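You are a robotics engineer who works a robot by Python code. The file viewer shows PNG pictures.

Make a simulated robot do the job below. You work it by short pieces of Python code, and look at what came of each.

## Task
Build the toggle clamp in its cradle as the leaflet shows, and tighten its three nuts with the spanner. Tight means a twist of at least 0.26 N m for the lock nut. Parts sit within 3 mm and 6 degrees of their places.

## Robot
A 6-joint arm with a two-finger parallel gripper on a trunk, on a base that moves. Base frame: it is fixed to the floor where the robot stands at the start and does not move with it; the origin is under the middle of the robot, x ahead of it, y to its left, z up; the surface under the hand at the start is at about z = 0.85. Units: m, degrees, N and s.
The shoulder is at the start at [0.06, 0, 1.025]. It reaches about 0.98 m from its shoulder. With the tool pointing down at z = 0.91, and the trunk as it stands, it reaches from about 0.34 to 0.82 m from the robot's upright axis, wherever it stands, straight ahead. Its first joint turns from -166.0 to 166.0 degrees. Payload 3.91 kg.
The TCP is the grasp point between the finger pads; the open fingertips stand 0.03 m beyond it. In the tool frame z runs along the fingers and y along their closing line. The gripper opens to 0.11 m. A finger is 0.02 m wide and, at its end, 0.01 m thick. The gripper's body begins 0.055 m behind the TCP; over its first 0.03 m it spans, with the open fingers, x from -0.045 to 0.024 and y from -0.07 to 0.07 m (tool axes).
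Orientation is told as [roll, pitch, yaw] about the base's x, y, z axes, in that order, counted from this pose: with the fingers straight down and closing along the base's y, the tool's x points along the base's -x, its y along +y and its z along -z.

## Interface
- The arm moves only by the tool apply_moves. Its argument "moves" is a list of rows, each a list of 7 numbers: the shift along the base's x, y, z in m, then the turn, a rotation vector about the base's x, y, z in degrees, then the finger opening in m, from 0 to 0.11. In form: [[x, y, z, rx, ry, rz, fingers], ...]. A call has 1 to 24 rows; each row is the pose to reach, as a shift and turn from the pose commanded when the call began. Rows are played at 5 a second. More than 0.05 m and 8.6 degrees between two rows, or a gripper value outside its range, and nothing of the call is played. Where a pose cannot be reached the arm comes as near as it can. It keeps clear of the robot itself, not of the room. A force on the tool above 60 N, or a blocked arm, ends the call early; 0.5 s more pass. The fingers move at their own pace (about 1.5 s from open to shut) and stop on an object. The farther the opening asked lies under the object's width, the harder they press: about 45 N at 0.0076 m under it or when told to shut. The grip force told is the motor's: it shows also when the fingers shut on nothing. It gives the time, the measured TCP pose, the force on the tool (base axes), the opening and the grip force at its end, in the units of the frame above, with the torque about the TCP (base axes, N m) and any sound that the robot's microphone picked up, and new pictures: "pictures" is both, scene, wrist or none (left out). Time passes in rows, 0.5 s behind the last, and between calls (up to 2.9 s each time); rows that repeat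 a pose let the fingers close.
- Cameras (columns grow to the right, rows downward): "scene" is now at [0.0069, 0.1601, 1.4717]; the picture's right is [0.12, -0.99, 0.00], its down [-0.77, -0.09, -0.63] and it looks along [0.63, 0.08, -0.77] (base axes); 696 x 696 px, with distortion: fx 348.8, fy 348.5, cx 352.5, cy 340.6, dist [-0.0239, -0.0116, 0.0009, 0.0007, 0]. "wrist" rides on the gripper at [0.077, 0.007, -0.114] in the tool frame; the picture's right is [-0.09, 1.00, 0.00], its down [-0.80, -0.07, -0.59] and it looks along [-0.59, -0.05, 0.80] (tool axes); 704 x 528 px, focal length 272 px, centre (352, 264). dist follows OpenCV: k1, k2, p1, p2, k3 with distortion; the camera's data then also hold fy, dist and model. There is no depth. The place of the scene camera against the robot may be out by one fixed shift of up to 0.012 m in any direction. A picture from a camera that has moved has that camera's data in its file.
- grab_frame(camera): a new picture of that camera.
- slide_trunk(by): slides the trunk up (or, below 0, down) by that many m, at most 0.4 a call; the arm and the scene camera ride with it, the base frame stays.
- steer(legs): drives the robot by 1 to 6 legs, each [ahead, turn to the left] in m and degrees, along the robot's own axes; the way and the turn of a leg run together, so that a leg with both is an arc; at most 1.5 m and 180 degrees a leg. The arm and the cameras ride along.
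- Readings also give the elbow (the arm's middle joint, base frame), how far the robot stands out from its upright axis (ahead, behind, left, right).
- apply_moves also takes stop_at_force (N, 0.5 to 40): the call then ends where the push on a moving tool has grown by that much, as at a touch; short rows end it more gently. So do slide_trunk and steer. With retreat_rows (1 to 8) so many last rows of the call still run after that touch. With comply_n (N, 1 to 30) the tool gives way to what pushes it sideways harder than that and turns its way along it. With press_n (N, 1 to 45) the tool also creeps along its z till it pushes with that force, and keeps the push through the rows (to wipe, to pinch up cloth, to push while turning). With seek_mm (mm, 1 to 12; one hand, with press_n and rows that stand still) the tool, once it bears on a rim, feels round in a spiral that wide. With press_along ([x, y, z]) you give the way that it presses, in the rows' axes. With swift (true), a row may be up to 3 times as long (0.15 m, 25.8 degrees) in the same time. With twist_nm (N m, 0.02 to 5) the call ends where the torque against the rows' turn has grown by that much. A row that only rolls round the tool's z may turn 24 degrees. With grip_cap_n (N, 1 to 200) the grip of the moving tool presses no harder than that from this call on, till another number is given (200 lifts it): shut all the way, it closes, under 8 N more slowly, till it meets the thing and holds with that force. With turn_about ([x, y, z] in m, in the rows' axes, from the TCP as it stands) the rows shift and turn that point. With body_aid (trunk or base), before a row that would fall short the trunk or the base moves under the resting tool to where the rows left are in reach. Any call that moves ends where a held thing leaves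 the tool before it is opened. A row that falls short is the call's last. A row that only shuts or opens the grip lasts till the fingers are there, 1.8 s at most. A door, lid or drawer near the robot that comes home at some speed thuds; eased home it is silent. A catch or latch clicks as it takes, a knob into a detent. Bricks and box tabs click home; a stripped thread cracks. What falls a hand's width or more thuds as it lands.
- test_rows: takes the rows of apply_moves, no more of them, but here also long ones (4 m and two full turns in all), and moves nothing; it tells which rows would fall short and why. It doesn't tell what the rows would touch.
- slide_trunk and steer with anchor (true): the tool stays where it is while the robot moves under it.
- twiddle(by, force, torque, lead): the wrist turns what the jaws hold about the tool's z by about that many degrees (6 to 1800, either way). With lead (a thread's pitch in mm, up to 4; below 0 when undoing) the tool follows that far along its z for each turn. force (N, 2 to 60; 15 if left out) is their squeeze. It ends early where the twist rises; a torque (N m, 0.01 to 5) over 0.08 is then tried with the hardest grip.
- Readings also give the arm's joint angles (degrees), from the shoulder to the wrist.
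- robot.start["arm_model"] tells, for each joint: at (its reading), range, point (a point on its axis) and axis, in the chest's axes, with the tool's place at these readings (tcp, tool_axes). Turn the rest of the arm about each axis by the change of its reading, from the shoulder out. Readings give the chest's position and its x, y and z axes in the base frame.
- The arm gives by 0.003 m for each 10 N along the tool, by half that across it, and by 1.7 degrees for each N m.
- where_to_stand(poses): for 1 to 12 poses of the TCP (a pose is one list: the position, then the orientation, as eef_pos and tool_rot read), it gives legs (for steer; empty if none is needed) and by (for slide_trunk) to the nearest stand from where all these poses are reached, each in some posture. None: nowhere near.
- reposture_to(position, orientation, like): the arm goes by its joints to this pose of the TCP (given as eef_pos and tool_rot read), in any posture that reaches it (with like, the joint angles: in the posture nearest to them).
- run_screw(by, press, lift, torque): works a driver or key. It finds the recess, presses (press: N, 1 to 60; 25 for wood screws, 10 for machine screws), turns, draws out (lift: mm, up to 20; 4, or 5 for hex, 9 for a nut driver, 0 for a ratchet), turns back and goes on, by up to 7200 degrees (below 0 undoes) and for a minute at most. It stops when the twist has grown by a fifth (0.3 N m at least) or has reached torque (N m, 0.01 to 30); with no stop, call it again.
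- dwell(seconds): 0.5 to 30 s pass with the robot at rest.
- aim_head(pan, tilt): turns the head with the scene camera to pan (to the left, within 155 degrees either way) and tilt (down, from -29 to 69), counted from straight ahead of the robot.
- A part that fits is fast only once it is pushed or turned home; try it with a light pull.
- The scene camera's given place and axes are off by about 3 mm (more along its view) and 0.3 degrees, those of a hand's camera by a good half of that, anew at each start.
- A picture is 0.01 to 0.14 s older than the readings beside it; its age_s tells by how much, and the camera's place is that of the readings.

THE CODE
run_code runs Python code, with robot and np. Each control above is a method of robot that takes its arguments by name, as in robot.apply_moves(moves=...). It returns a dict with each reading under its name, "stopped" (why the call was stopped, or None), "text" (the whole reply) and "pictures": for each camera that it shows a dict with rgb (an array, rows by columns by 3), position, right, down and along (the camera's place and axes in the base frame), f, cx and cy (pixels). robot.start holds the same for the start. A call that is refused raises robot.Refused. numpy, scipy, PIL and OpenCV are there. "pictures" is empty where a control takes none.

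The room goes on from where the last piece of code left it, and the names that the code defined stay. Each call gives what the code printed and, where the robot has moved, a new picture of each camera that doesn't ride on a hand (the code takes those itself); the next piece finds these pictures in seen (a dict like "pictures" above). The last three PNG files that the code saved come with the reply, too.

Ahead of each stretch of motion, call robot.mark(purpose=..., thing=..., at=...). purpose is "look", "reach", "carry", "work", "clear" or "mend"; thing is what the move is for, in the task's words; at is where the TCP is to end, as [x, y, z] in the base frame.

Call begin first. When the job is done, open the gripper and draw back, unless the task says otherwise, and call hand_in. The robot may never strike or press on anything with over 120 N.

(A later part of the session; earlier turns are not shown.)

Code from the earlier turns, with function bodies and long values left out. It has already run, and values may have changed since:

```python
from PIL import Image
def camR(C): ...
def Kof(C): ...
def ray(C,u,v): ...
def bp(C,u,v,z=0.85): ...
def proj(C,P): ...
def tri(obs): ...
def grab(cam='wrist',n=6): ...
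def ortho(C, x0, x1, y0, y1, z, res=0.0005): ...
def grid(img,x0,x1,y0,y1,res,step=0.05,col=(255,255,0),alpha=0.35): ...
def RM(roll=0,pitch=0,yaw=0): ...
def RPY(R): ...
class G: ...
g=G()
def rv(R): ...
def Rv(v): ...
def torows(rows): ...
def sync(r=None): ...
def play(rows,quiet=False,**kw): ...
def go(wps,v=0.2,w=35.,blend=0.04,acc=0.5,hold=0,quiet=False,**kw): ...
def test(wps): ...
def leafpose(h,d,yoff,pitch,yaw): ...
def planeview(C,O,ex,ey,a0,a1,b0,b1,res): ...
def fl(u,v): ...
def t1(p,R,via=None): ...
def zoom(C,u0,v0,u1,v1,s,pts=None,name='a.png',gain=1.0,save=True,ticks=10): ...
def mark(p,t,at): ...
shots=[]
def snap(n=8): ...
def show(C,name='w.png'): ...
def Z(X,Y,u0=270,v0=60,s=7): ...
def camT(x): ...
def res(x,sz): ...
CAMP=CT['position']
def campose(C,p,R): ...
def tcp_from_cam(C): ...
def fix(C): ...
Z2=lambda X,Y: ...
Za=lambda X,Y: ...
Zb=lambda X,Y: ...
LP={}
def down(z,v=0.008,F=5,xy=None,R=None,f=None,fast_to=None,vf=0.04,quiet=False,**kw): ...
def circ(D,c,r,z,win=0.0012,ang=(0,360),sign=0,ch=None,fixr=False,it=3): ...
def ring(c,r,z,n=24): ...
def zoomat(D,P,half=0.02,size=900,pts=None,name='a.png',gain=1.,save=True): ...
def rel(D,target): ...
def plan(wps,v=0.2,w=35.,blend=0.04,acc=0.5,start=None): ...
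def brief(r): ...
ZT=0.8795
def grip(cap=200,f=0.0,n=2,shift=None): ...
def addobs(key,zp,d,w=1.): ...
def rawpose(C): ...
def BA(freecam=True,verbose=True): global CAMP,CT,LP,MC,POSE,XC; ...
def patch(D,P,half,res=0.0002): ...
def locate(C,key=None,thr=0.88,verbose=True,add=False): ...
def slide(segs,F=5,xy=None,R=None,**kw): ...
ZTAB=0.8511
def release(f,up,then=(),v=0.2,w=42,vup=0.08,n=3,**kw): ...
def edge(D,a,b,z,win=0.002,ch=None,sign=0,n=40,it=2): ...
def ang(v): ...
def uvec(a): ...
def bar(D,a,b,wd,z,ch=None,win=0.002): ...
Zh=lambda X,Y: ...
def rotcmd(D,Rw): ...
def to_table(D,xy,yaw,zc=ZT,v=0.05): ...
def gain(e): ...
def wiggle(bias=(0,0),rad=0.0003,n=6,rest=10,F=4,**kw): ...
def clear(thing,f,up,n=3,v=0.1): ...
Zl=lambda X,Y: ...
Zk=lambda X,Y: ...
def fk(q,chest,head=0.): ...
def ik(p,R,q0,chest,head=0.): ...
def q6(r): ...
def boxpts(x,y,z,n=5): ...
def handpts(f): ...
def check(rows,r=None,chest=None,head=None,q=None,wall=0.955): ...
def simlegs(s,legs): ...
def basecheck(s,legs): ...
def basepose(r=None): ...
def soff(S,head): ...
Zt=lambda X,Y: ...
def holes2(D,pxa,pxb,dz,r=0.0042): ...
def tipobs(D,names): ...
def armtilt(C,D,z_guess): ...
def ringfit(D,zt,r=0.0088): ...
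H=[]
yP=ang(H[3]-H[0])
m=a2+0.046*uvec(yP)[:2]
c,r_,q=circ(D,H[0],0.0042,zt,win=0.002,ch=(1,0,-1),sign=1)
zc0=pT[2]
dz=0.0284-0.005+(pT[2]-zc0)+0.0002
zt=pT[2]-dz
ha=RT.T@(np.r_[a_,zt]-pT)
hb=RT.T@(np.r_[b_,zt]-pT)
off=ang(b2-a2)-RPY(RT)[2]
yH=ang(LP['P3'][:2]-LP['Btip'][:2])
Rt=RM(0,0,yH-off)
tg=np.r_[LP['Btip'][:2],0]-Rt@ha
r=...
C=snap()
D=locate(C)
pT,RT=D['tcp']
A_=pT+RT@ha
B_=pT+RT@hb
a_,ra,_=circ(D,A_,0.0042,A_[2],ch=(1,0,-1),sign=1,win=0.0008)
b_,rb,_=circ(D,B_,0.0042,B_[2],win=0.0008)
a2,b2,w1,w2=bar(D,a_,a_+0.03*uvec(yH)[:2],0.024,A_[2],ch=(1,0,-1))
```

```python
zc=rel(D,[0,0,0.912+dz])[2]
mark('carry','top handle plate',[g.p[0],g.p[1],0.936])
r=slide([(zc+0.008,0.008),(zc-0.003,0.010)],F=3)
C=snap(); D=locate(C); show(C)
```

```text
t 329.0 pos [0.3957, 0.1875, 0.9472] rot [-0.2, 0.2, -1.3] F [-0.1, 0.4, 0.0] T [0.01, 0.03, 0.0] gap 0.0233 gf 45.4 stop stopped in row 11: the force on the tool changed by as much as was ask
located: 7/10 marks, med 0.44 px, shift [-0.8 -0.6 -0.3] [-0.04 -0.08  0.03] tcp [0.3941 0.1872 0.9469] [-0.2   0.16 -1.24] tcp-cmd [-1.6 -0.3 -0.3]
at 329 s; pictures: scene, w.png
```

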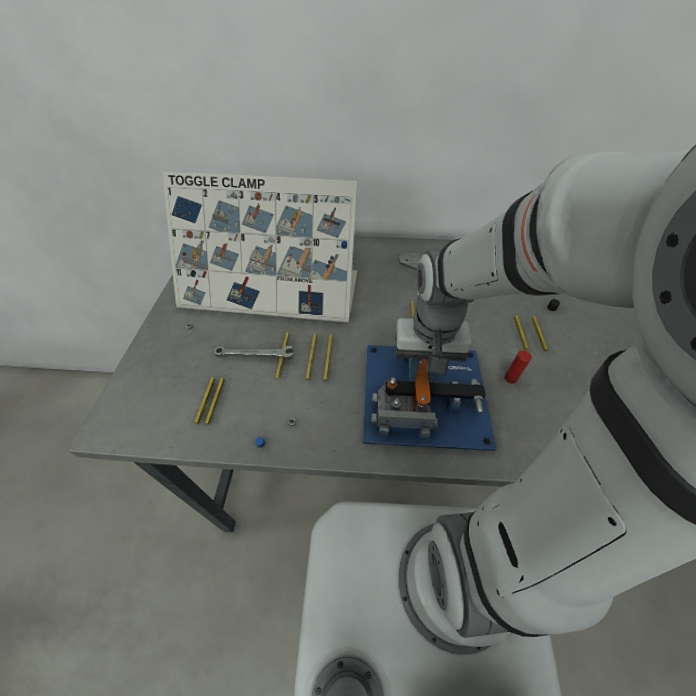

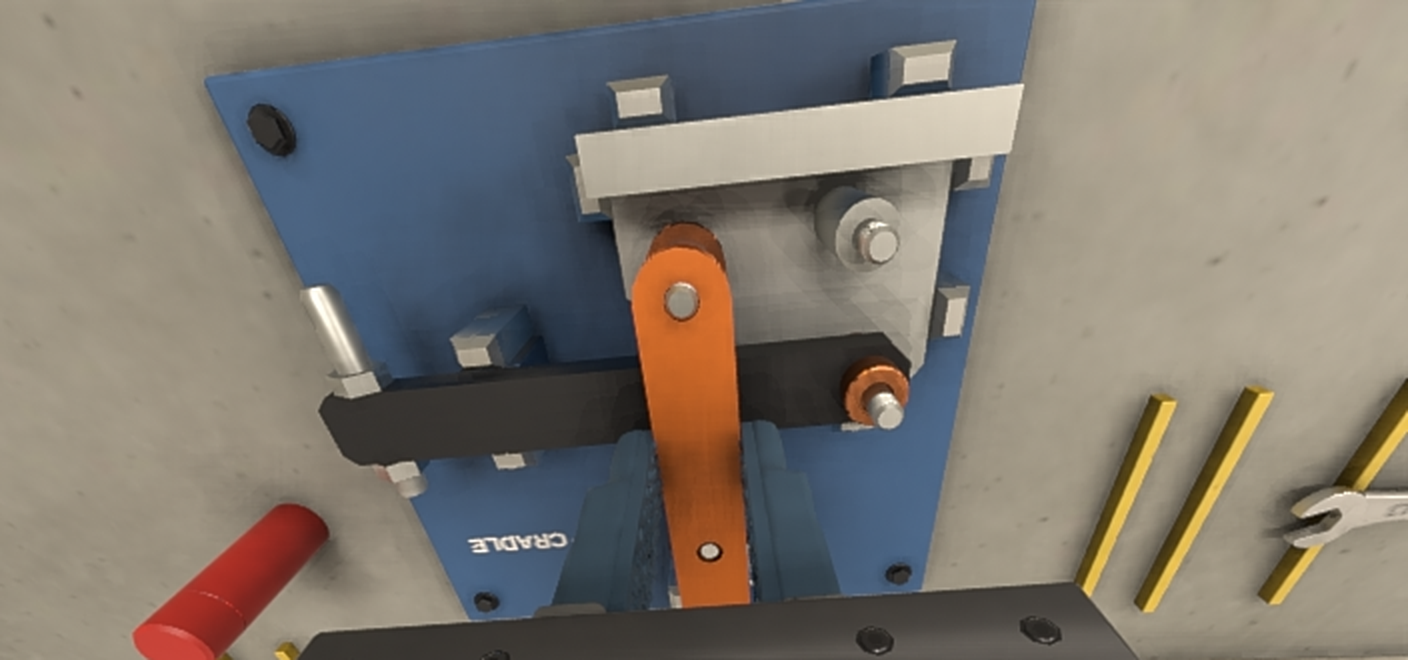

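```python
pT,RT=D['tcp']; A_=pT+RT@ha; B_=pT+RT@hb
a_,ra,_=circ(D,A_,0.0042,A_[2],ch=(1,0,-1),sign=1,win=0.0006); b_,rb,_=circ(D,B_,0.0042,B_[2],win=0.0006,ch=(1,0,-1),sign=1)
t_,rt,_=circ(D,LP['Btip'],0.0032,0.925,win=0.0007,ch=(1,1,1),sign=-1); p_,rp,_=circ(D,LP['P1'],0.0028,0.9206,win=0.001,ch=(1,1,1),sign=-1)
print('hole',a_,ra,'tip',t_,rt,(t_-a_)*1000,'| hole',b_,rb,'pin',p_,rp,(p_-b_)*1000,A_[2])
i1=zoomat(D,A_,0.010,800,pts=np.r_[ring(t_,rt,0.925),ring(a_,ra,A_[2])],gain=1.1,save=False)
i2=zoomat(D,B_,0.010,800,pts=np.r_[ring(p_,rp,0.9206),ring(b_,rb,B_[2])],gain=1.1,save=False)
Image.fromarray(np.hstack([i1,i2])).save('a.png')
```

```text
hole [0.34872527 0.1881254 ] 0.0042563210915718555 tip [0.34895698 0.18806679] 0.003114385845542449 [ 0.23171158 -0.05861062] | hole [0.42645809 0.18668768] 0.0039631512920809955 pin [0.42795643 0.18649286] 0.0028806135287985975 [ 1.49833535 -0.19482313] 0.9230349344526767
at 329 s; pictures: a.png
```

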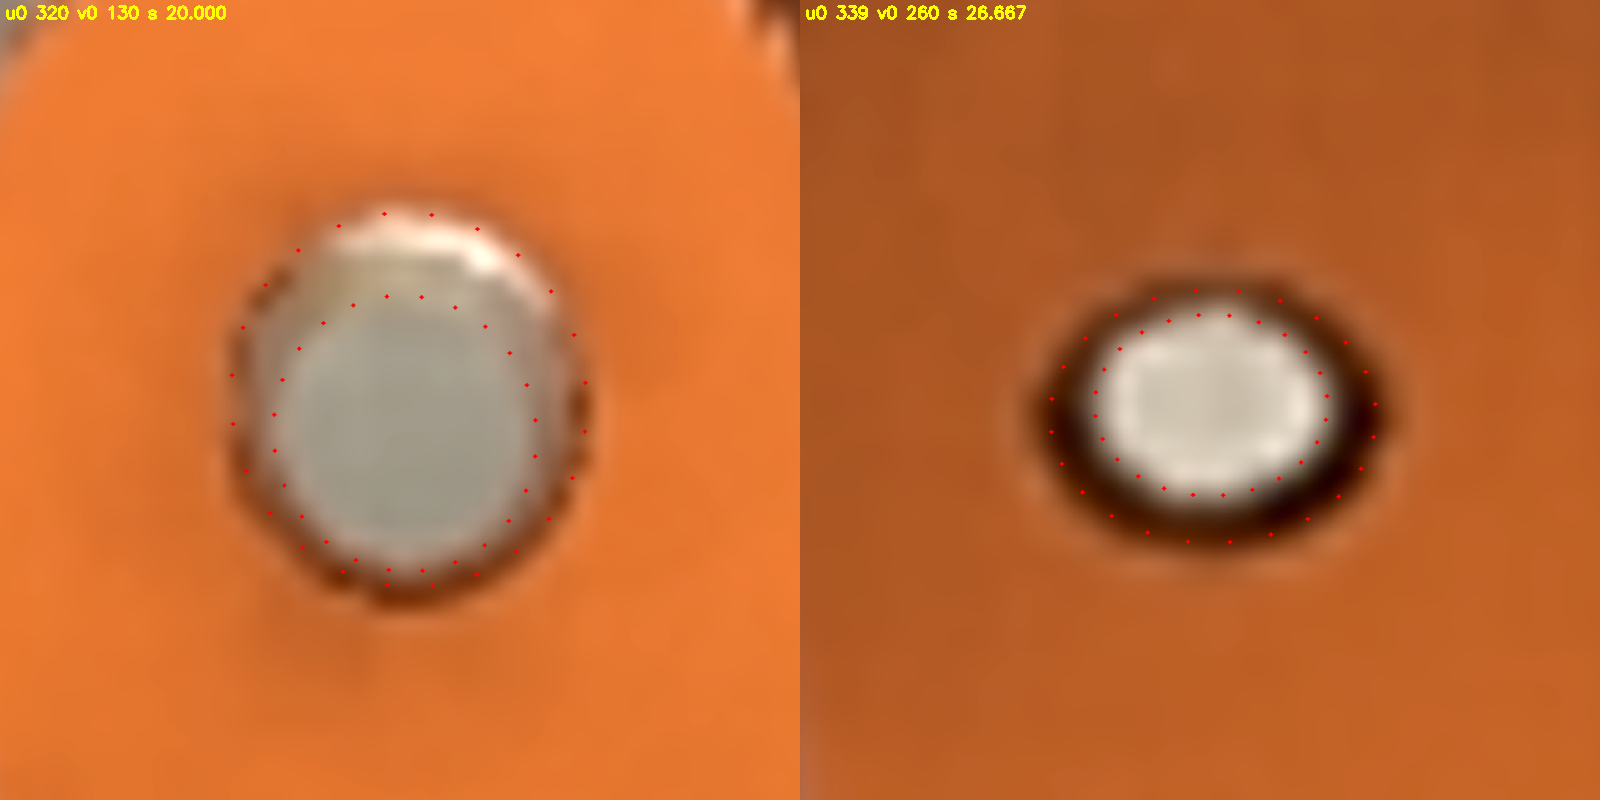

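```python
zc=rel(D,[0,0,0.912+dz])[2]; xy=g.p[:2]+np.array([0.00015,-0.00003])
r=slide([(zc+0.008,0.005),(zc-0.003,0.010)],F=3.5,xy=xy)
C=snap(); D=locate(C); show(C)
```

```text
t 330.0 pos [0.3958, 0.1875, 0.9471] rot [-0.2, 0.2, -1.3] F [0.5, 0.7, -2.3] T [-0.02, 0.03, -0.04] gap 0.0233 gf 45.0 stop stopped in row 2: the force on the tool changed by as much as was aske
located: 7/10 marks, med 0.59 px, shift [-0.8 -0.5 -0.3] [-0.03 -0.08  0.01] tcp [0.3942 0.1873 0.9468] [-0.19  0.12 -1.26] tcp-cmd [-1.6 -0.2 -0.3]
at 330 s; pictures: scene, w.png
```

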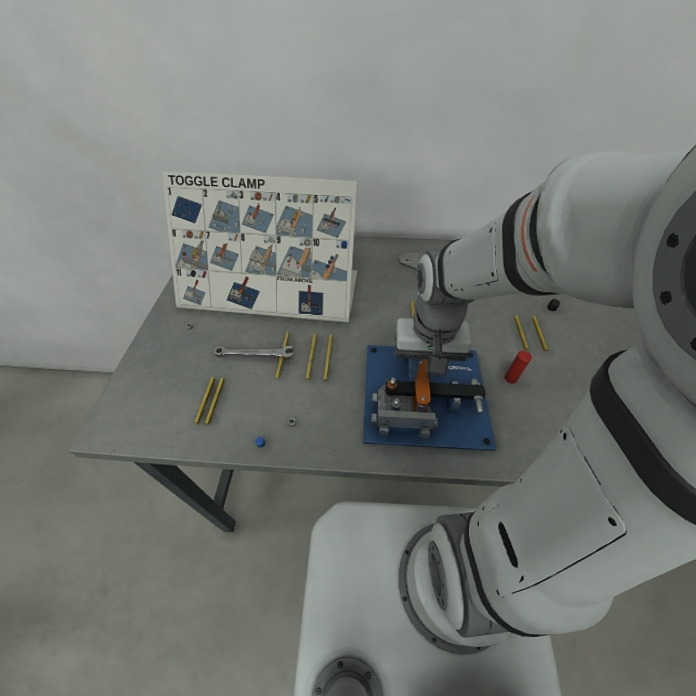

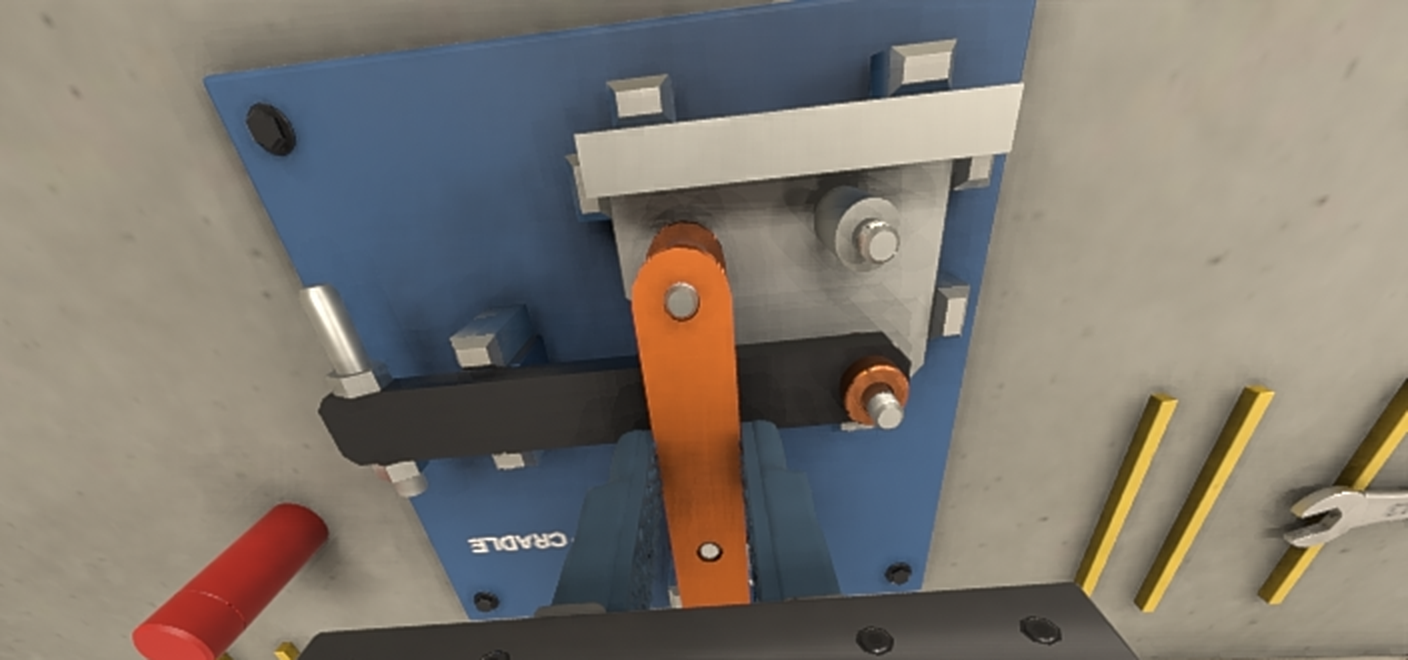

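```python
idx=[i for i,c in enumerate(shots) if 'read' in c and 0.33<c['read'][0][0]<0.5 and 0.15<c['read'][0][1]<0.26][-9:]
obsT={k:[] for k in('Atip','Btip','Ctip','P1')}
for i in idx:
    Di=locate(shots[i],verbose=False); s=''
    for n in obsT:
        c,rr,q=circ(Di,LP[n],0.0031 if 'tip' in n else 0.0028,LP[n][2],win=0.0012,ch=(1,1,1),sign=-1)
        d=(np.r_[c,LP[n][2]]-Di['position']); s+=' | %s %s r%.2f q%.2f t(%.2f,%.2f)'%(n[0],((c-LP[n][:2])*1000).round(2),rr*1000,q,d[0]/-d[2],d[1]/-d[2])
    print(i,Di['tcp'][0].round(4),len(Di['obs']),s)
```

```text
66 [0.3834 0.2392 0.9483] 12  | A [ 0.91 -0.17] r3.12 q0.04 t(0.58,-0.05) | B [-0.29 -0.22] r3.46 q0.14 t(0.32,-0.43) | C [-0.96  0.58] r4.15 q0.13 t(0.26,-0.09) | P [ 0.51 -0.4 ] r2.86 q0.04 t(0.88,-0.43)
67 [0.384  0.2392 0.9311] 9  | A [ 0.93 -0.2 ] r3.07 q0.05 t(0.66,-0.06) | B [ 0.18 -0.28] r3.16 q0.08 t(0.37,-0.49) | C [-0.92  0.53] r4.11 q0.10 t(0.30,-0.10) | P [-0.63  0.06] r2.08 q0.12 t(0.98,-0.48)
68 [0.384  0.2392 0.9311] 9  | A [ 0.94 -0.2 ] r3.07 q0.05 t(0.66,-0.06) | B [ 0.17 -0.28] r3.17 q0.07 t(0.37,-0.49) | C [-0.93  0.53] r4.12 q0.10 t(0.30,-0.10) | P [-0.63  0.07] r2.07 q0.13 t(0.98,-0.48)
73 [0.4056 0.1866 0.9567] 9  | A [0.85 0.  ] r3.08 q0.04 t(0.39,0.30) | B [0.13 0.18] r3.01 q0.03 t(0.15,-0.06) | C [0.27 0.27] r3.01 q0.02 t(0.10,0.26) | P [0.87 0.89] r3.58 q0.11 t(0.68,-0.06)
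74 [0.4062 0.1865 0.9374] 6  | A [0.66 0.24] r3.36 q0.09 t(0.45,0.35) | B [0.25 0.16] r3.01 q0.03 t(0.17,-0.07) | C [0.41 0.35] r3.02 q0.03 t(0.11,0.30) | P [ 0.36 -0.37] r2.79 q0.04 t(0.77,-0.08)
75 [0.4063 0.1874 0.9312] 5  | A [0.82 0.19] r3.09 q0.04 t(0.47,0.36) | B [0.26 0.19] r3.00 q0.00 t(0.18,-0.08) | C [0.28 0.32] r3.02 q0.03 t(0.12,0.31) | P [ 0.52 -0.06] r2.89 q0.05 t(0.81,-0.09)
79 [0.3942 0.187  0.9594] 10  | A [1.03 0.13] r3.12 q0.05 t(0.46,0.29) | B [0.4 0.1] r2.98 q0.06 t(0.23,-0.06) | C [0.39 0.28] r3.00 q0.03 t(0.18,0.25) | P [ 0.79 -0.11] r2.23 q0.14 t(0.74,-0.07)
80 [0.3941 0.1872 0.9469] 7  | A [0.84 0.2 ] r3.13 q0.07 t(0.51,0.31) | B [0.21 0.31] r3.22 q0.08 t(0.25,-0.07) | C [0.3  0.29] r3.00 q0.03 t(0.19,0.27) | P [ 0.67 -0.16] r2.88 q0.03 t(0.80,-0.08)
81 [0.3942 0.1873 0.9468] 7  | A [0.93 0.16] r3.09 q0.07 t(0.51,0.31) | B [0.08 0.66] r3.46 q0.14 t(0.24,-0.07) | C [0.32 0.34] r2.99 q0.03 t(0.19,0.27) | P [ 0.68 -0.11] r2.91 q0.06 t(0.80,-0.08)
at 330 s; pictures: none, as the robot has not moved
```

```python
p0=g.p.copy()
r=play([(p0+[0,0,-0.0005],g.R,0.0),(p0+[0,0,-0.001],g.R,0.0)]+[(p0+[0,0,-0.001],g.R,0.0)]*2)
C=snap(); D=locate(C)
```

```text
t 330.8 pos [0.3938, 0.1878, 0.9449] rot [-0.2, 0.2, -1.3] F [-0.2, 0.7, -2.4] T [0.01, 0.04, 0.0] gap 0.0233 gf 45.0 stop 
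    mean force: [-0.42, 0.23, -0.76]
located: 7/10 marks, med 0.48 px, shift [-0.1 -0.2  0.4] [-0.03 -0.09 -0.03] tcp [0.3941 0.1873 0.9451] [-0.17  0.1  -1.26] tcp-cmd [-1.7 -0.2 -1. ]
at 331 s; pictures: scene
```

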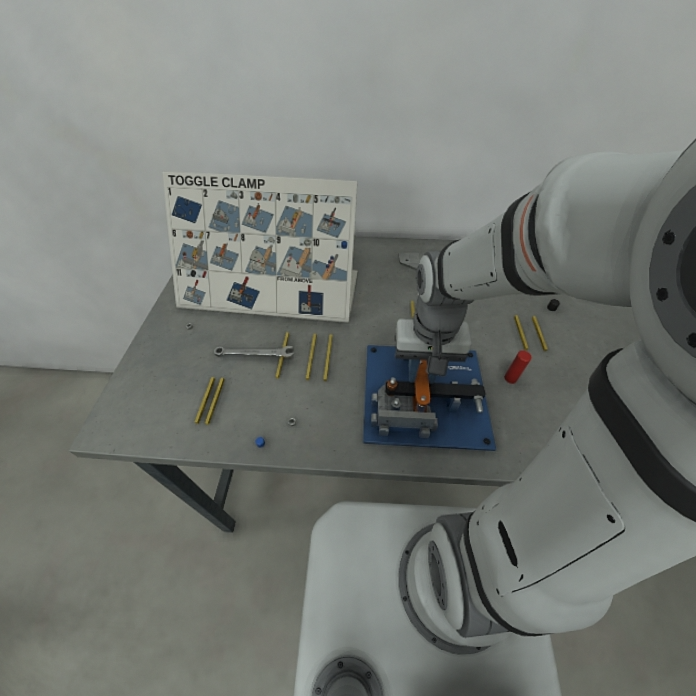

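```python
zc=rel(D,[0,0,0.912+dz])[2]
r=slide([(g.p[2]-0.003,0.004),(zc-0.003,0.010)],F=4)
C=snap(); D=locate(C); show(C)
```

```text
t 333.1 pos [0.3946, 0.188, 0.9368] rot [-0.2, 0.2, -1.3] F [-0.5, -0.2, -1.4] T [0.02, 0.03, -0.04] gap 0.0233 gf 44.6 stop stopped in row 9: the force on the tool changed by as much as was aske
located: 5/9 marks, med 0.60 px, shift [-0.7 -0.7  0.6] [-0.04 -0.06  0.06] tcp [0.3942 0.1874 0.9374] [-0.18  0.16 -1.16] tcp-cmd [-0.4 -0.6  0.6]
at 333 s; pictures: scene, w.png
```

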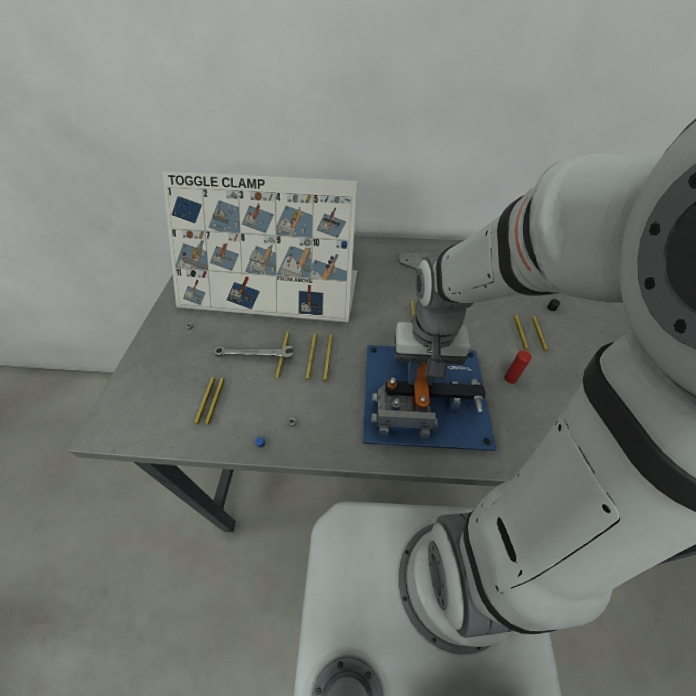

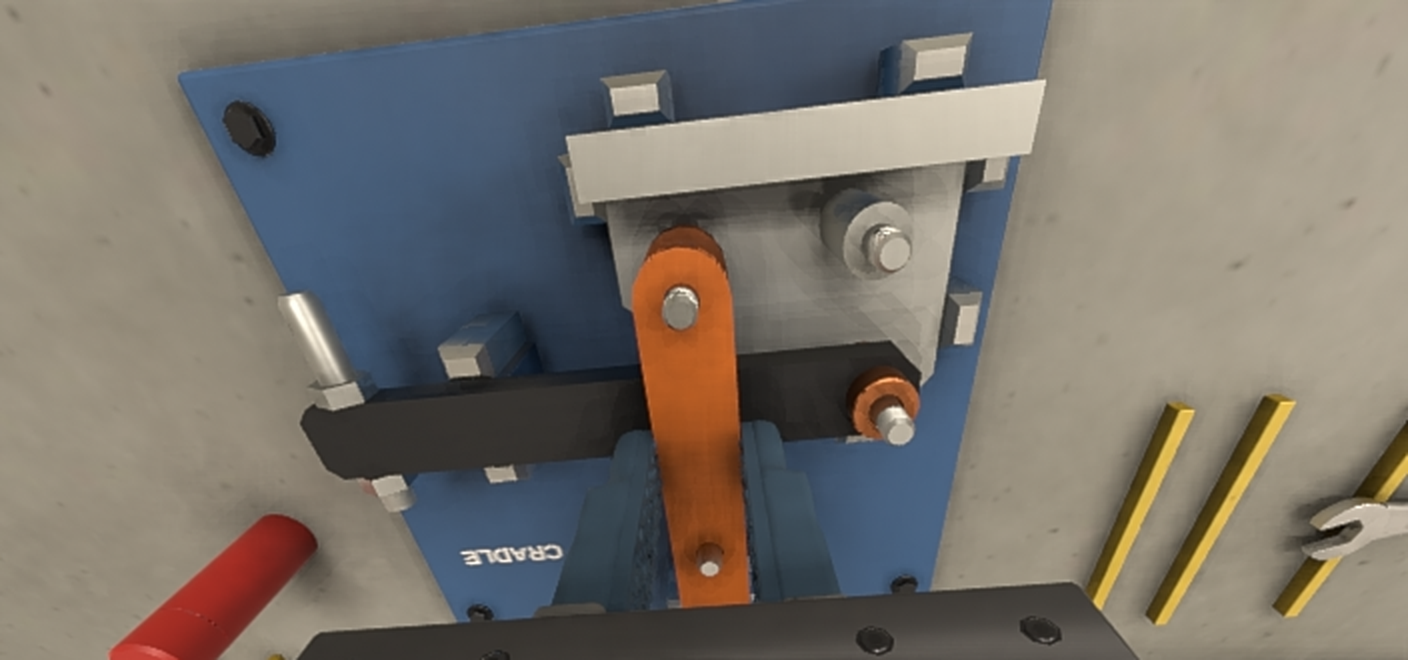

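```python
S=grab('scene'); a=zoom(S,385,240,495,325,10,name='a.png',gain=1.3)
```

```text
at 333 s; pictures: a.png
```

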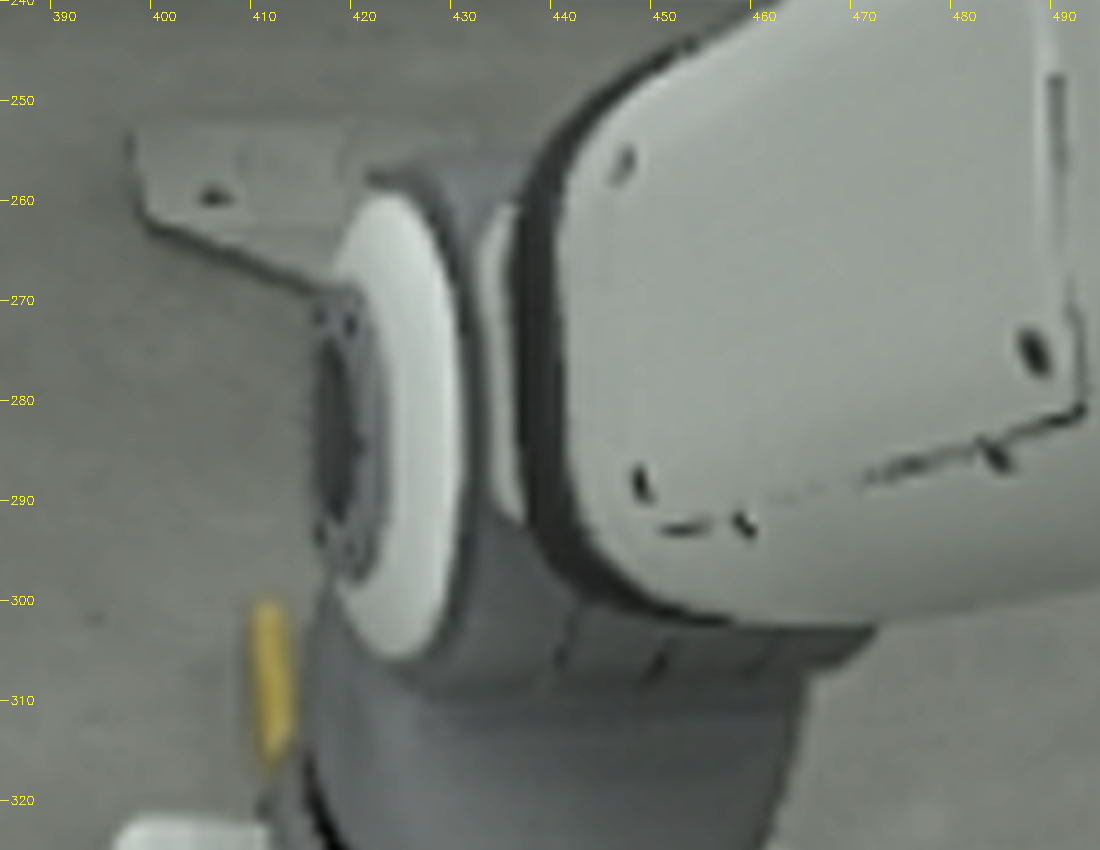

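```python
def rigid(P,Q):
    P=np.array(P);Q=np.array(Q); pc,qc=P.mean(0),Q.mean(0); Hm=(P-pc).T@(Q-qc); th=np.arctan2(Hm[0,1]-Hm[1,0],Hm[0,0]+Hm[1,1])
    Rz=np.array([[np.cos(th),-np.sin(th)],[np.sin(th),np.cos(th)]]); return np.degrees(th),Rz,qc-Rz@pc,(Q-(P@Rz.T+qc-Rz@pc))
ST=np.array([[0.3837,0.2396],[0.3487,0.1881],[0.3416,0.2343]])
th,Rz,tt,res=rigid(ST,[[0.797,0.125],[0.827,0.182],[0.84,0.135]]); m=Rz@np.array([0.345,0.2165])+tt; yS=(th+179.1+180)%360-180; print(th,m,yS,res*1000)
path=[([0.76,m[1]+0.005,0.985],RM(0,0,yS),0.11),([m[0],m[1],0.925],None,None)]
rows=plan(path,v=[0.235,0.15],start=(g.p+[0,0,0.05],g.R,0.035)); check(rows); test([(g.p+[0,0,0.05],None,None)]+path)
```

```text
-173.5997396513589 [0.83378784 0.15292319] 5.500260348641092 [[-0.90407477 -0.65313604]
 [ 0.05494835  1.26627153]
 [ 0.84912643 -0.61313549]]
{'-ikerr': (-0.0, 13), 'elbow': (35.411, 13), '-elbow': (-133.557, 0), 'upper': (0.246, 13), 'wall': (0.07, 13), 'fore': (0.115, 13), 'wrist': (0.106, 8), 'fing': (0.083, 6), 'body': (0.079, 6), 'z body': (0.13, 13), 'cam': (0.13, 9), 'z cam': (0.175, 13)} q [-1. 62. 35. -0. 82. -5.]
every row is in reach
at 333 s; pictures: scene
```

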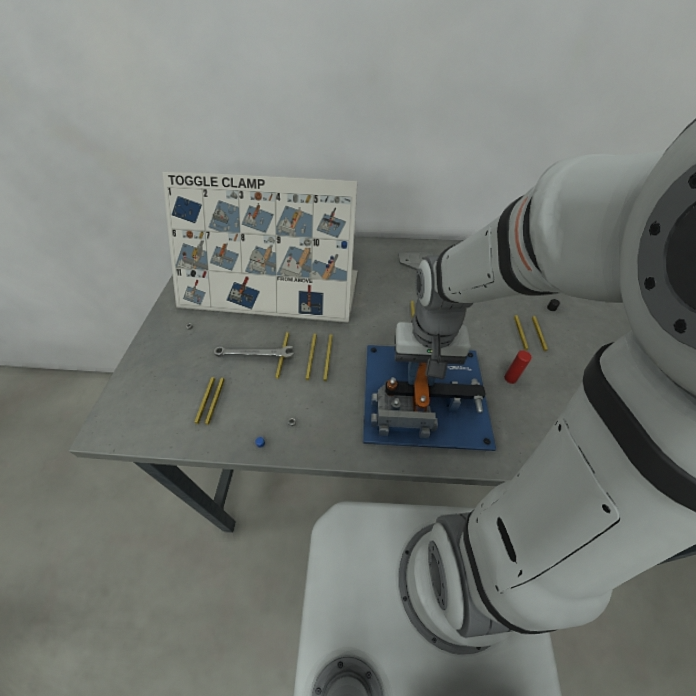

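```python
clear('top handle plate',0.034,0.05,n=2,v=0.12)
Cafter=snap(); show(Cafter,'w0.png')
mark('reach','side plate',[*m,0.925])
r=go(path,v=[0.235,0.15],hold=1); print(r['joint angles'],r['chest position'])
sync(); C=snap(); D=fix(C); show(C)
```

```text
t 338.2 pos [0.8347, 0.1514, 0.9256] rot [0.1, -0.6, 5.3] F [-0.2, -0.3, 0.4] T [-0.01, 0.0, -0.01] gap 0.1098 gf 0.1 stop 
[-0.7, 61.7, 0.0, 36.7, 0.2, 81.2, -5.2] [0.0299, 0.1494, 0.9919]
at 338 s; pictures: scene, w0.png, w.png
```

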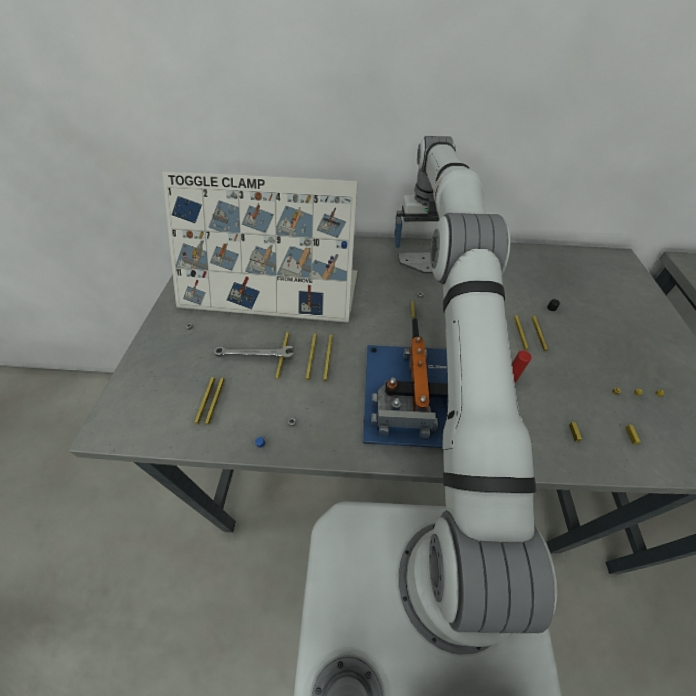

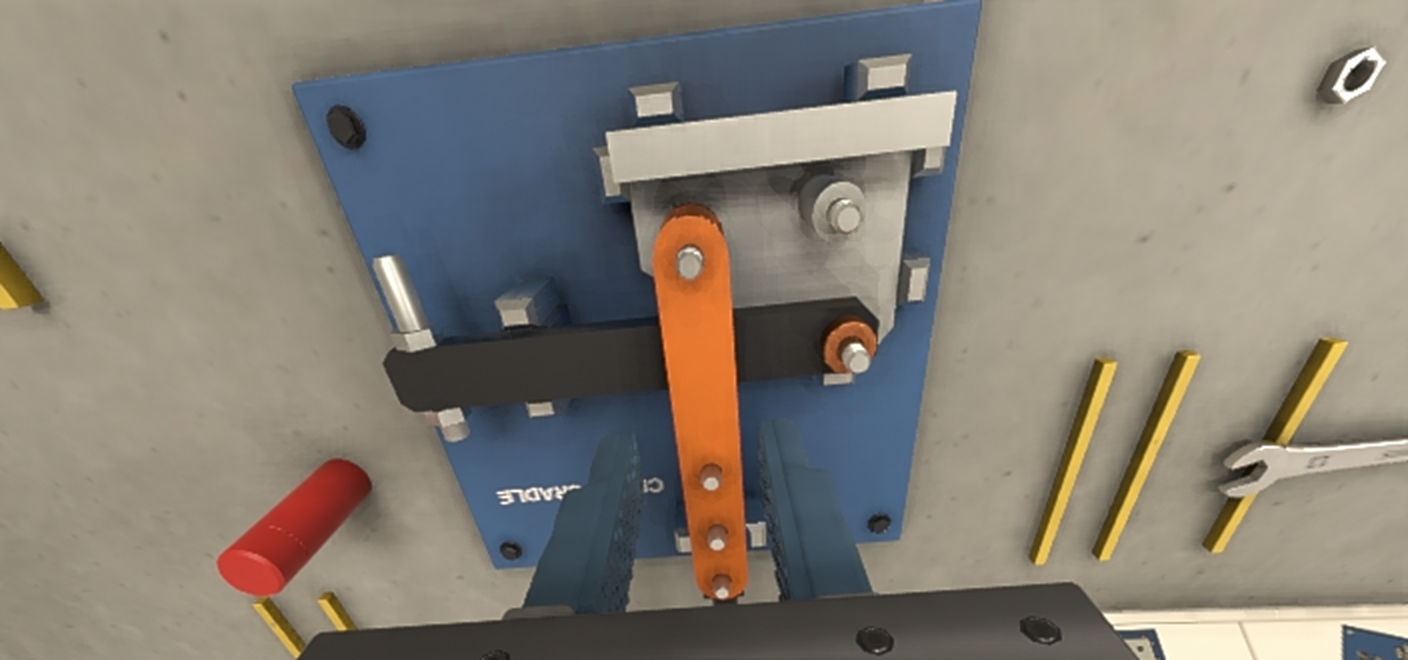

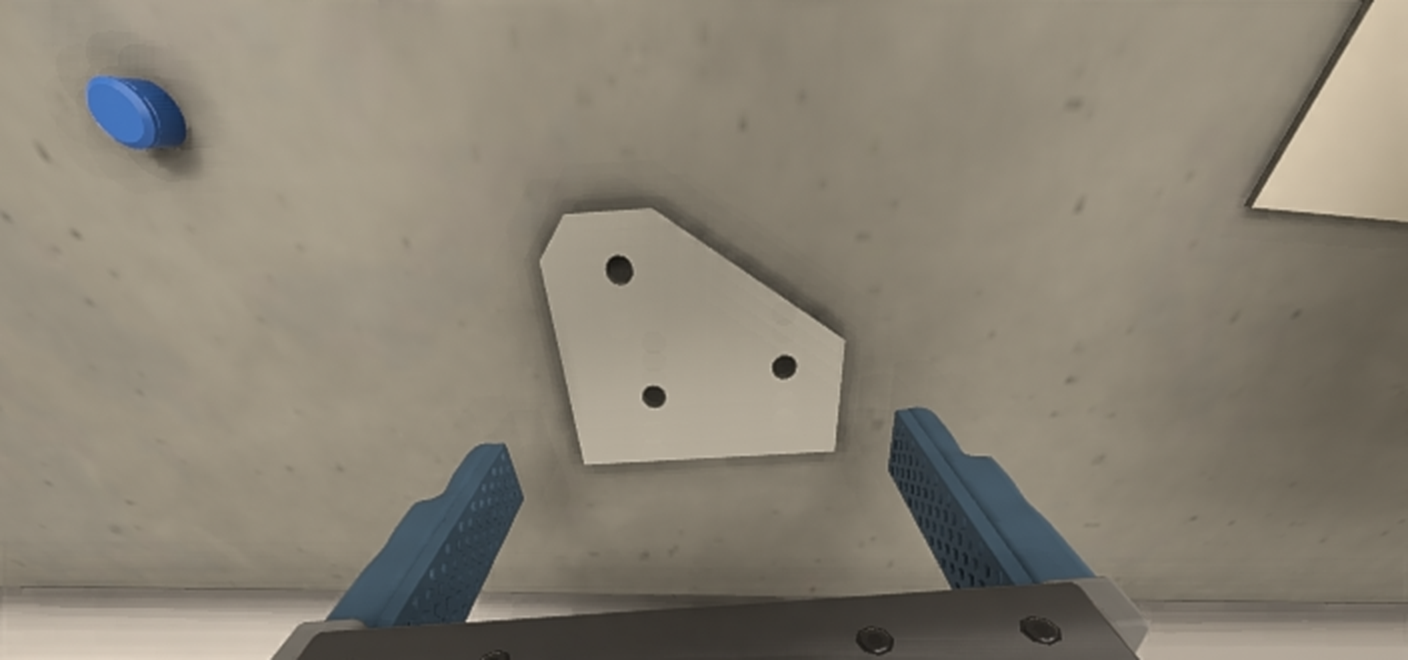

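```python
Dside=D; zt=ZTAB+0.006; H=[]
for px in [(310,135),(392,183.5),(327,198.5)]:
    c,r_,q=circ(D,bp(D,*px,zt),0.0042,zt,ch=(1,1,1),sign=1); H.append(c); print(c.round(4),round(r_*1000,2))
H=np.array(H); th,Rz,tt,res=rigid(ST,H); print(th,res*1000)
print([round(np.linalg.norm(H[i]-H[j])*1000,2) for i,j in[(0,1),(1,2),(0,2)]],[round(np.linalg.norm(ST[i]-ST[j])*1000,2) for i,j in[(0,1),(1,2),(0,2)]])
cn=np.array([bp(D,u/2,v/2,zt)[:2] for u,v in[(541,262),(584,464),(835,451),(845,341),(652,208),(564,214)]]); print(cn.round(4)); print(((cn-tt)@Rz).round(4))
e1=edge(D,cn[0]*0.9+cn[1]*0.1,cn[0]*0.1+cn[1]*0.9,zt,ch=(1,1,1)); e2=edge(D,cn[3]*0.9+cn[2]*0.1,cn[3]*0.1+cn[2]*0.9,zt,ch=(1,1,1))
print(ang(e1[1]-e1[0]),ang(e2[1]-e2[0])); print(((np.array([*e1,*e2])-tt)@Rz).round(4))
Da=locate(Cafter); print(tipobs(Da,['Atip','Btip','Ctip','P1','P2','P3']))
```

```text
[0.7918 0.1269] 4.19
[0.8222 0.1805] 4.16
[0.833  0.1354] 4.15
-175.39821370960385 [[ 0.19849197  0.2490282 ]
 [-0.11712327 -0.30586842]
 [-0.0813687   0.05684023]]
[np.float64(61.63), np.float64(46.4), np.float64(42.12)] [np.float64(62.27), np.float64(46.74), np.float64(42.43)]
[[0.7897 0.1035]
 [0.8608 0.1074]
 [0.855  0.2031]
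 [0.8135 0.2002]
 [0.7753 0.1381]
 [0.7769 0.1124]]
[[0.3874 0.2626]
 [0.3163 0.2644]
 [0.3143 0.1685]
 [0.3559 0.168 ]
 [0.399  0.2269]
 [0.3995 0.2526]]
3.430648279164052 3.563835685516232
[[0.3803 0.2633]
 [0.3234 0.2645]
 [0.3518 0.1684]
 [0.3185 0.169 ]]
located: 15/17 marks, med 0.23 px, shift [-0.1  0.4 -0.4] [-0.01 -0.02  0.03] tcp [0.3944 0.1863 0.9873] [-0.21  0.11 -1.23] tcp-cmd [-0.2 -1.7  0.5]
Atip [0.76 0.21] 3.1 | Btip [0.38 0.26] 3.04 | Ctip [0.37 0.21] 3.02 | P1 [ 0.19 -0.15] 2.84 | P2 [ 0.37 -0.2 ] 2.86 | P3 [ 0.54 -0.05] 2.93 | 
{'Atip': array([429.36858219, 181.33679703]), 'Btip': array([344.19307514, 133.02195694]), 'Ctip': array([423.85684094, 109.23319405]), 'P1': array([355.08604267, 241.49995337]), 'P2': array([358.1945482 , 271.94848181]), 'P3': array([360.64500875, 296.47270588])}
at 338 s; pictures: none, as the robot has not moved
```

```python
m=Rz@np.array([0.344,0.2163])+tt; yS=3.5
mark('reach','side plate',[*m,ZT])
r=to_table(D,m,yS)
C=snap(); D=fix(C); pT,RT=D['tcp']; print(pT,RPY(RT)); zc0=pT[2]
dz=0.0284-0.006+0.0002; zt=pT[2]-dz
H2=np.array([circ(D,h,0.0042,zt,win=0.0025,ch=(1,1,1),sign=1)[0] for h in H]); print(H2-H)
th,Rz,tt,res=rigid(ST,H2); print(th,res*1000, 'tcp in plate frame',(pT[:2]-tt)@Rz)
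show(C)
```

```text
t 341.4 pos [0.8278, 0.1543, 0.8803] rot [-0.1, 0.2, 4.0] F [-0.4, 0.0, 1.5] T [0.08, 0.01, 0.01] gap 0.1098 gf 0.1 stop stopped in row 6: the force on the tool changed by as much as was aske
[0.82824464 0.15435221 0.88041115] [-0.08116078  0.27855342  3.99329533]
[[-3.82037445e-04  1.74297745e-04]
 [-5.56058451e-04  3.56174993e-05]
 [-5.15971367e-04  2.24445371e-04]]
-175.30778325899095 [[ 0.26807296  0.31654728]
 [-0.13607216 -0.42550354]
 [-0.1320008   0.10895626]] tcp in plate frame [0.34442763 0.21513265]
at 341 s; pictures: scene, w.png
```

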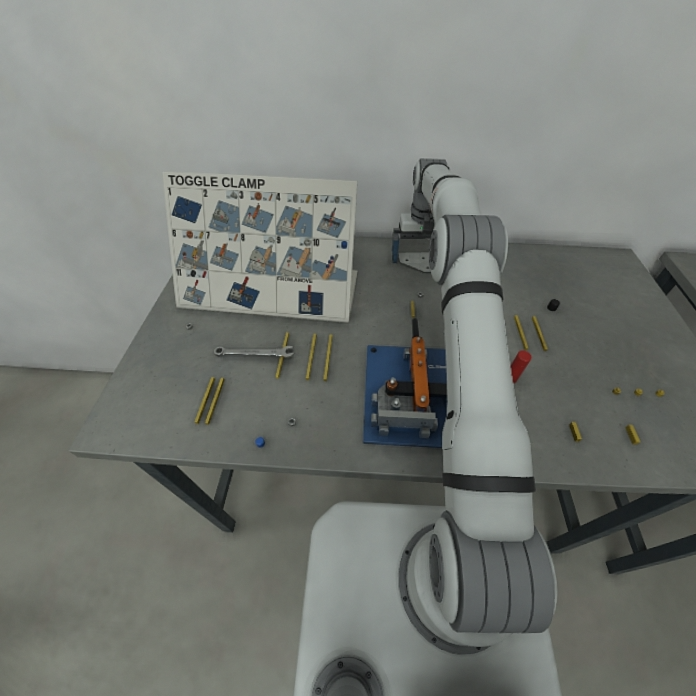

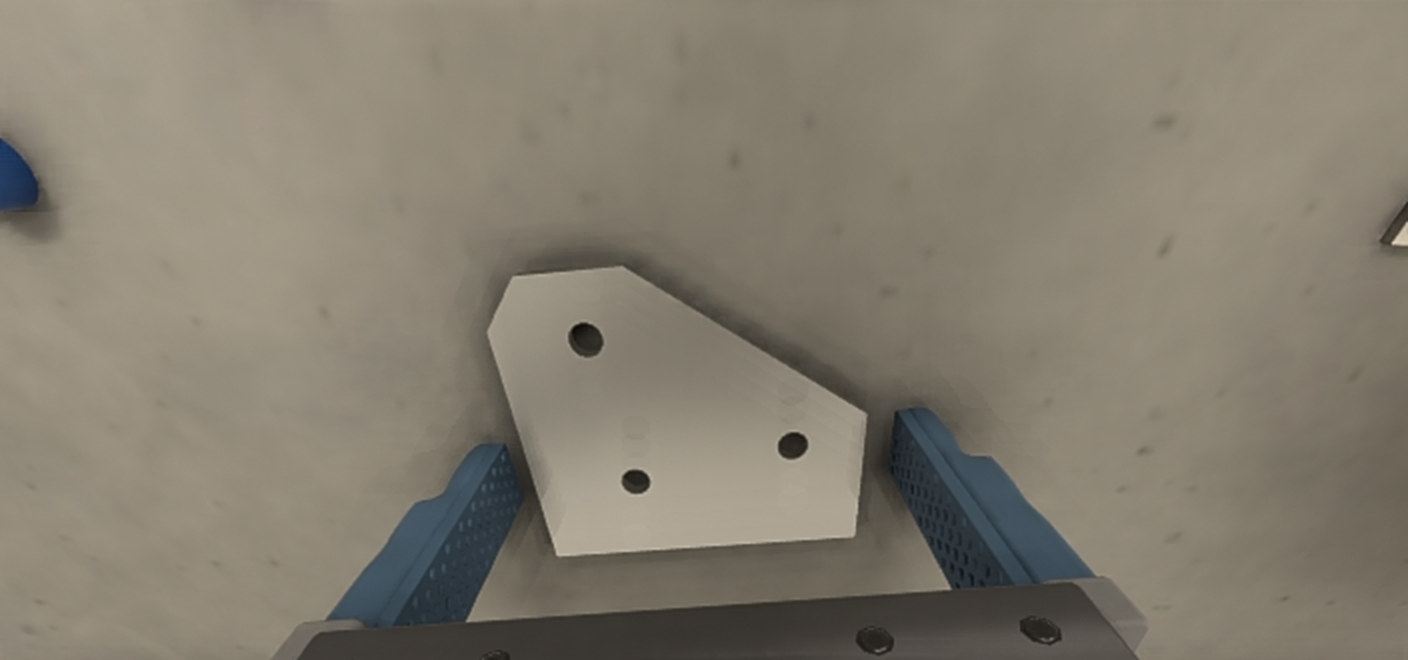

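```python
r=grip(200,0.08,2,np.array([0,0,0.0005]))
assert 0.09<r['finger_gap']<0.099
C=snap(); D=fix(C); pT,RT=D['tcp']
def inhand3(D,guess,dz0):
    pT,RT=D['tcp']; Hh=[]
    for h in guess:
        P=pT+RT@h; c,r_,q=circ(D,P,0.0042,P[2],win=0.002,ch=(1,1,1),sign=1); c,r_,q=circ(D,c,0.0042,P[2],win=0.0008,ch=(1,1,1),sign=1); Hh.append(RT.T@(np.r_[c,P[2]]-pT))
    Hh=np.array(Hh); per=lambda X:sum(np.linalg.norm(X[i,:2]-X[i-1,:2]) for i in range(3))
    s=per(ST)/per(Hh); return CAMP+(Hh-CAMP)*s,s
hg=np.array([RT.T@(np.r_[h,pT[2]-0.0231]-pT) for h in H2])
hS,s=inhand3(D,hg,0.023); print((hS*1000).round(2),s)
def pose3(hS,z):
    W=np.array([(RM(0,0,0)@h)[:2] for h in hS]); th,Rz,tt,res=rigid(W,ST); return np.r_[tt,z],th%360,res
dzS=hS[:,2].mean(); tg,yt,res=pose3(hS,0.926+0.006+0.006+dzS); print(tg,yt,res*1000,dzS)
path=[(g.p+[-0.004,0,0.04],None,None),([0.72,0.16,0.985],RM(0,0,40),None),([0.53,0.185,0.985],RM(0,0,110),None),([tg[0]+0.01,tg[1],0.985],RM(0,0,yt),None),(tg,None,None)]
rows=plan(path,v=[0.1,0.2,0.2,0.2,0.06],w=41); check(rows); test(path+[(tg-[0,0,0.028],None,None)]); print(len(rows))
```

```text
t 342.4 pos [0.8293, 0.153, 0.8801] rot [0.1, 0.3, 3.5] F [-0.3, 1.2, 0.4] T [0.01, 0.02, -0.01] gap 0.0953 gf 45.3 stop 
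[[ 38.11 -24.03  24.68]
 [  4.21  28.12  24.56]
 [ -3.87 -18.    24.48]] 1.010360255010629
[0.34509365 0.21628664 0.96257455] 178.85314810001074 [[ 0.02393744  0.04768526]
 [-0.0428412   0.01388483]
 [ 0.01890376 -0.0615701 ]] 0.02457455177730826
{'-ikerr': (-0.0, 27), 'elbow': (42.614, 1), '-elbow': (-143.083, 27), 'upper': (0.248, 0), 'wall': (0.077, 0), 'fore': (0.112, 0), 'wrist': (0.106, 6), 'fing': (0.108, 0), 'body': (0.074, 6), 'z body': (0.089, 0), 'cam': (0.137, 1), 'z cam': (0.135, 0)} q [ -15.  -10.  143.    0.   47. -164.]
every row is in reach
28
at 342 s; pictures: scene
```

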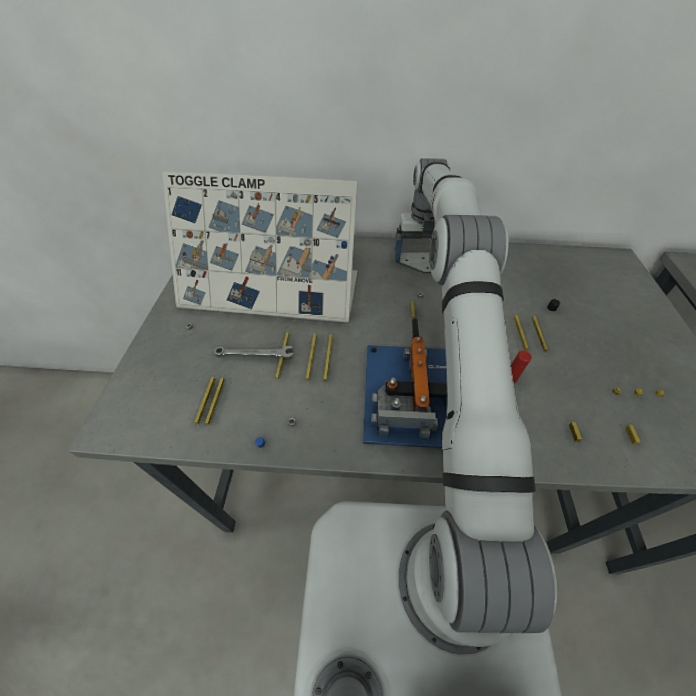

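```python
mark('carry','side plate',[tg[0],tg[1],0.942])
r=play(rows+[rows[-1]]*2); print(r['joint angles'],r['chest position'])
C=snap(); D=fix(C); print(D['tcp'][0],RPY(D['tcp'][1])); D2=locate(C); show(C)
```

```text
t 349.0 pos [0.3451, 0.2151, 0.9604] rot [-0.2, 0.3, 178.3] F [-0.1, -0.1, -2.4] T [-0.06, 0.01, 0.03] gap 0.0953 gf 44.9 stop 
    mean force: [0.11, 0.32, -2.45]
[-15.2, -10.3, 0.0, 143.4, 0.1, 46.5, -163.8] [0.03, 0.1494, 0.9919]
[0.34557747 0.21581469 0.96202645] [-1.65854839e-01  2.84174166e-01  1.78375225e+02]
located: 3/3 marks, med 0.11 px, shift [-0.2  0.2 -0.6] [-0.01  0.01  0.01] tcp [0.3453 0.216  0.9614] [-1.6000e-01  2.8000e-01  1.7838e+02] tcp-cmd [ 0.2 -0.3 -1.1]
at 349 s; pictures: scene, w.png
```

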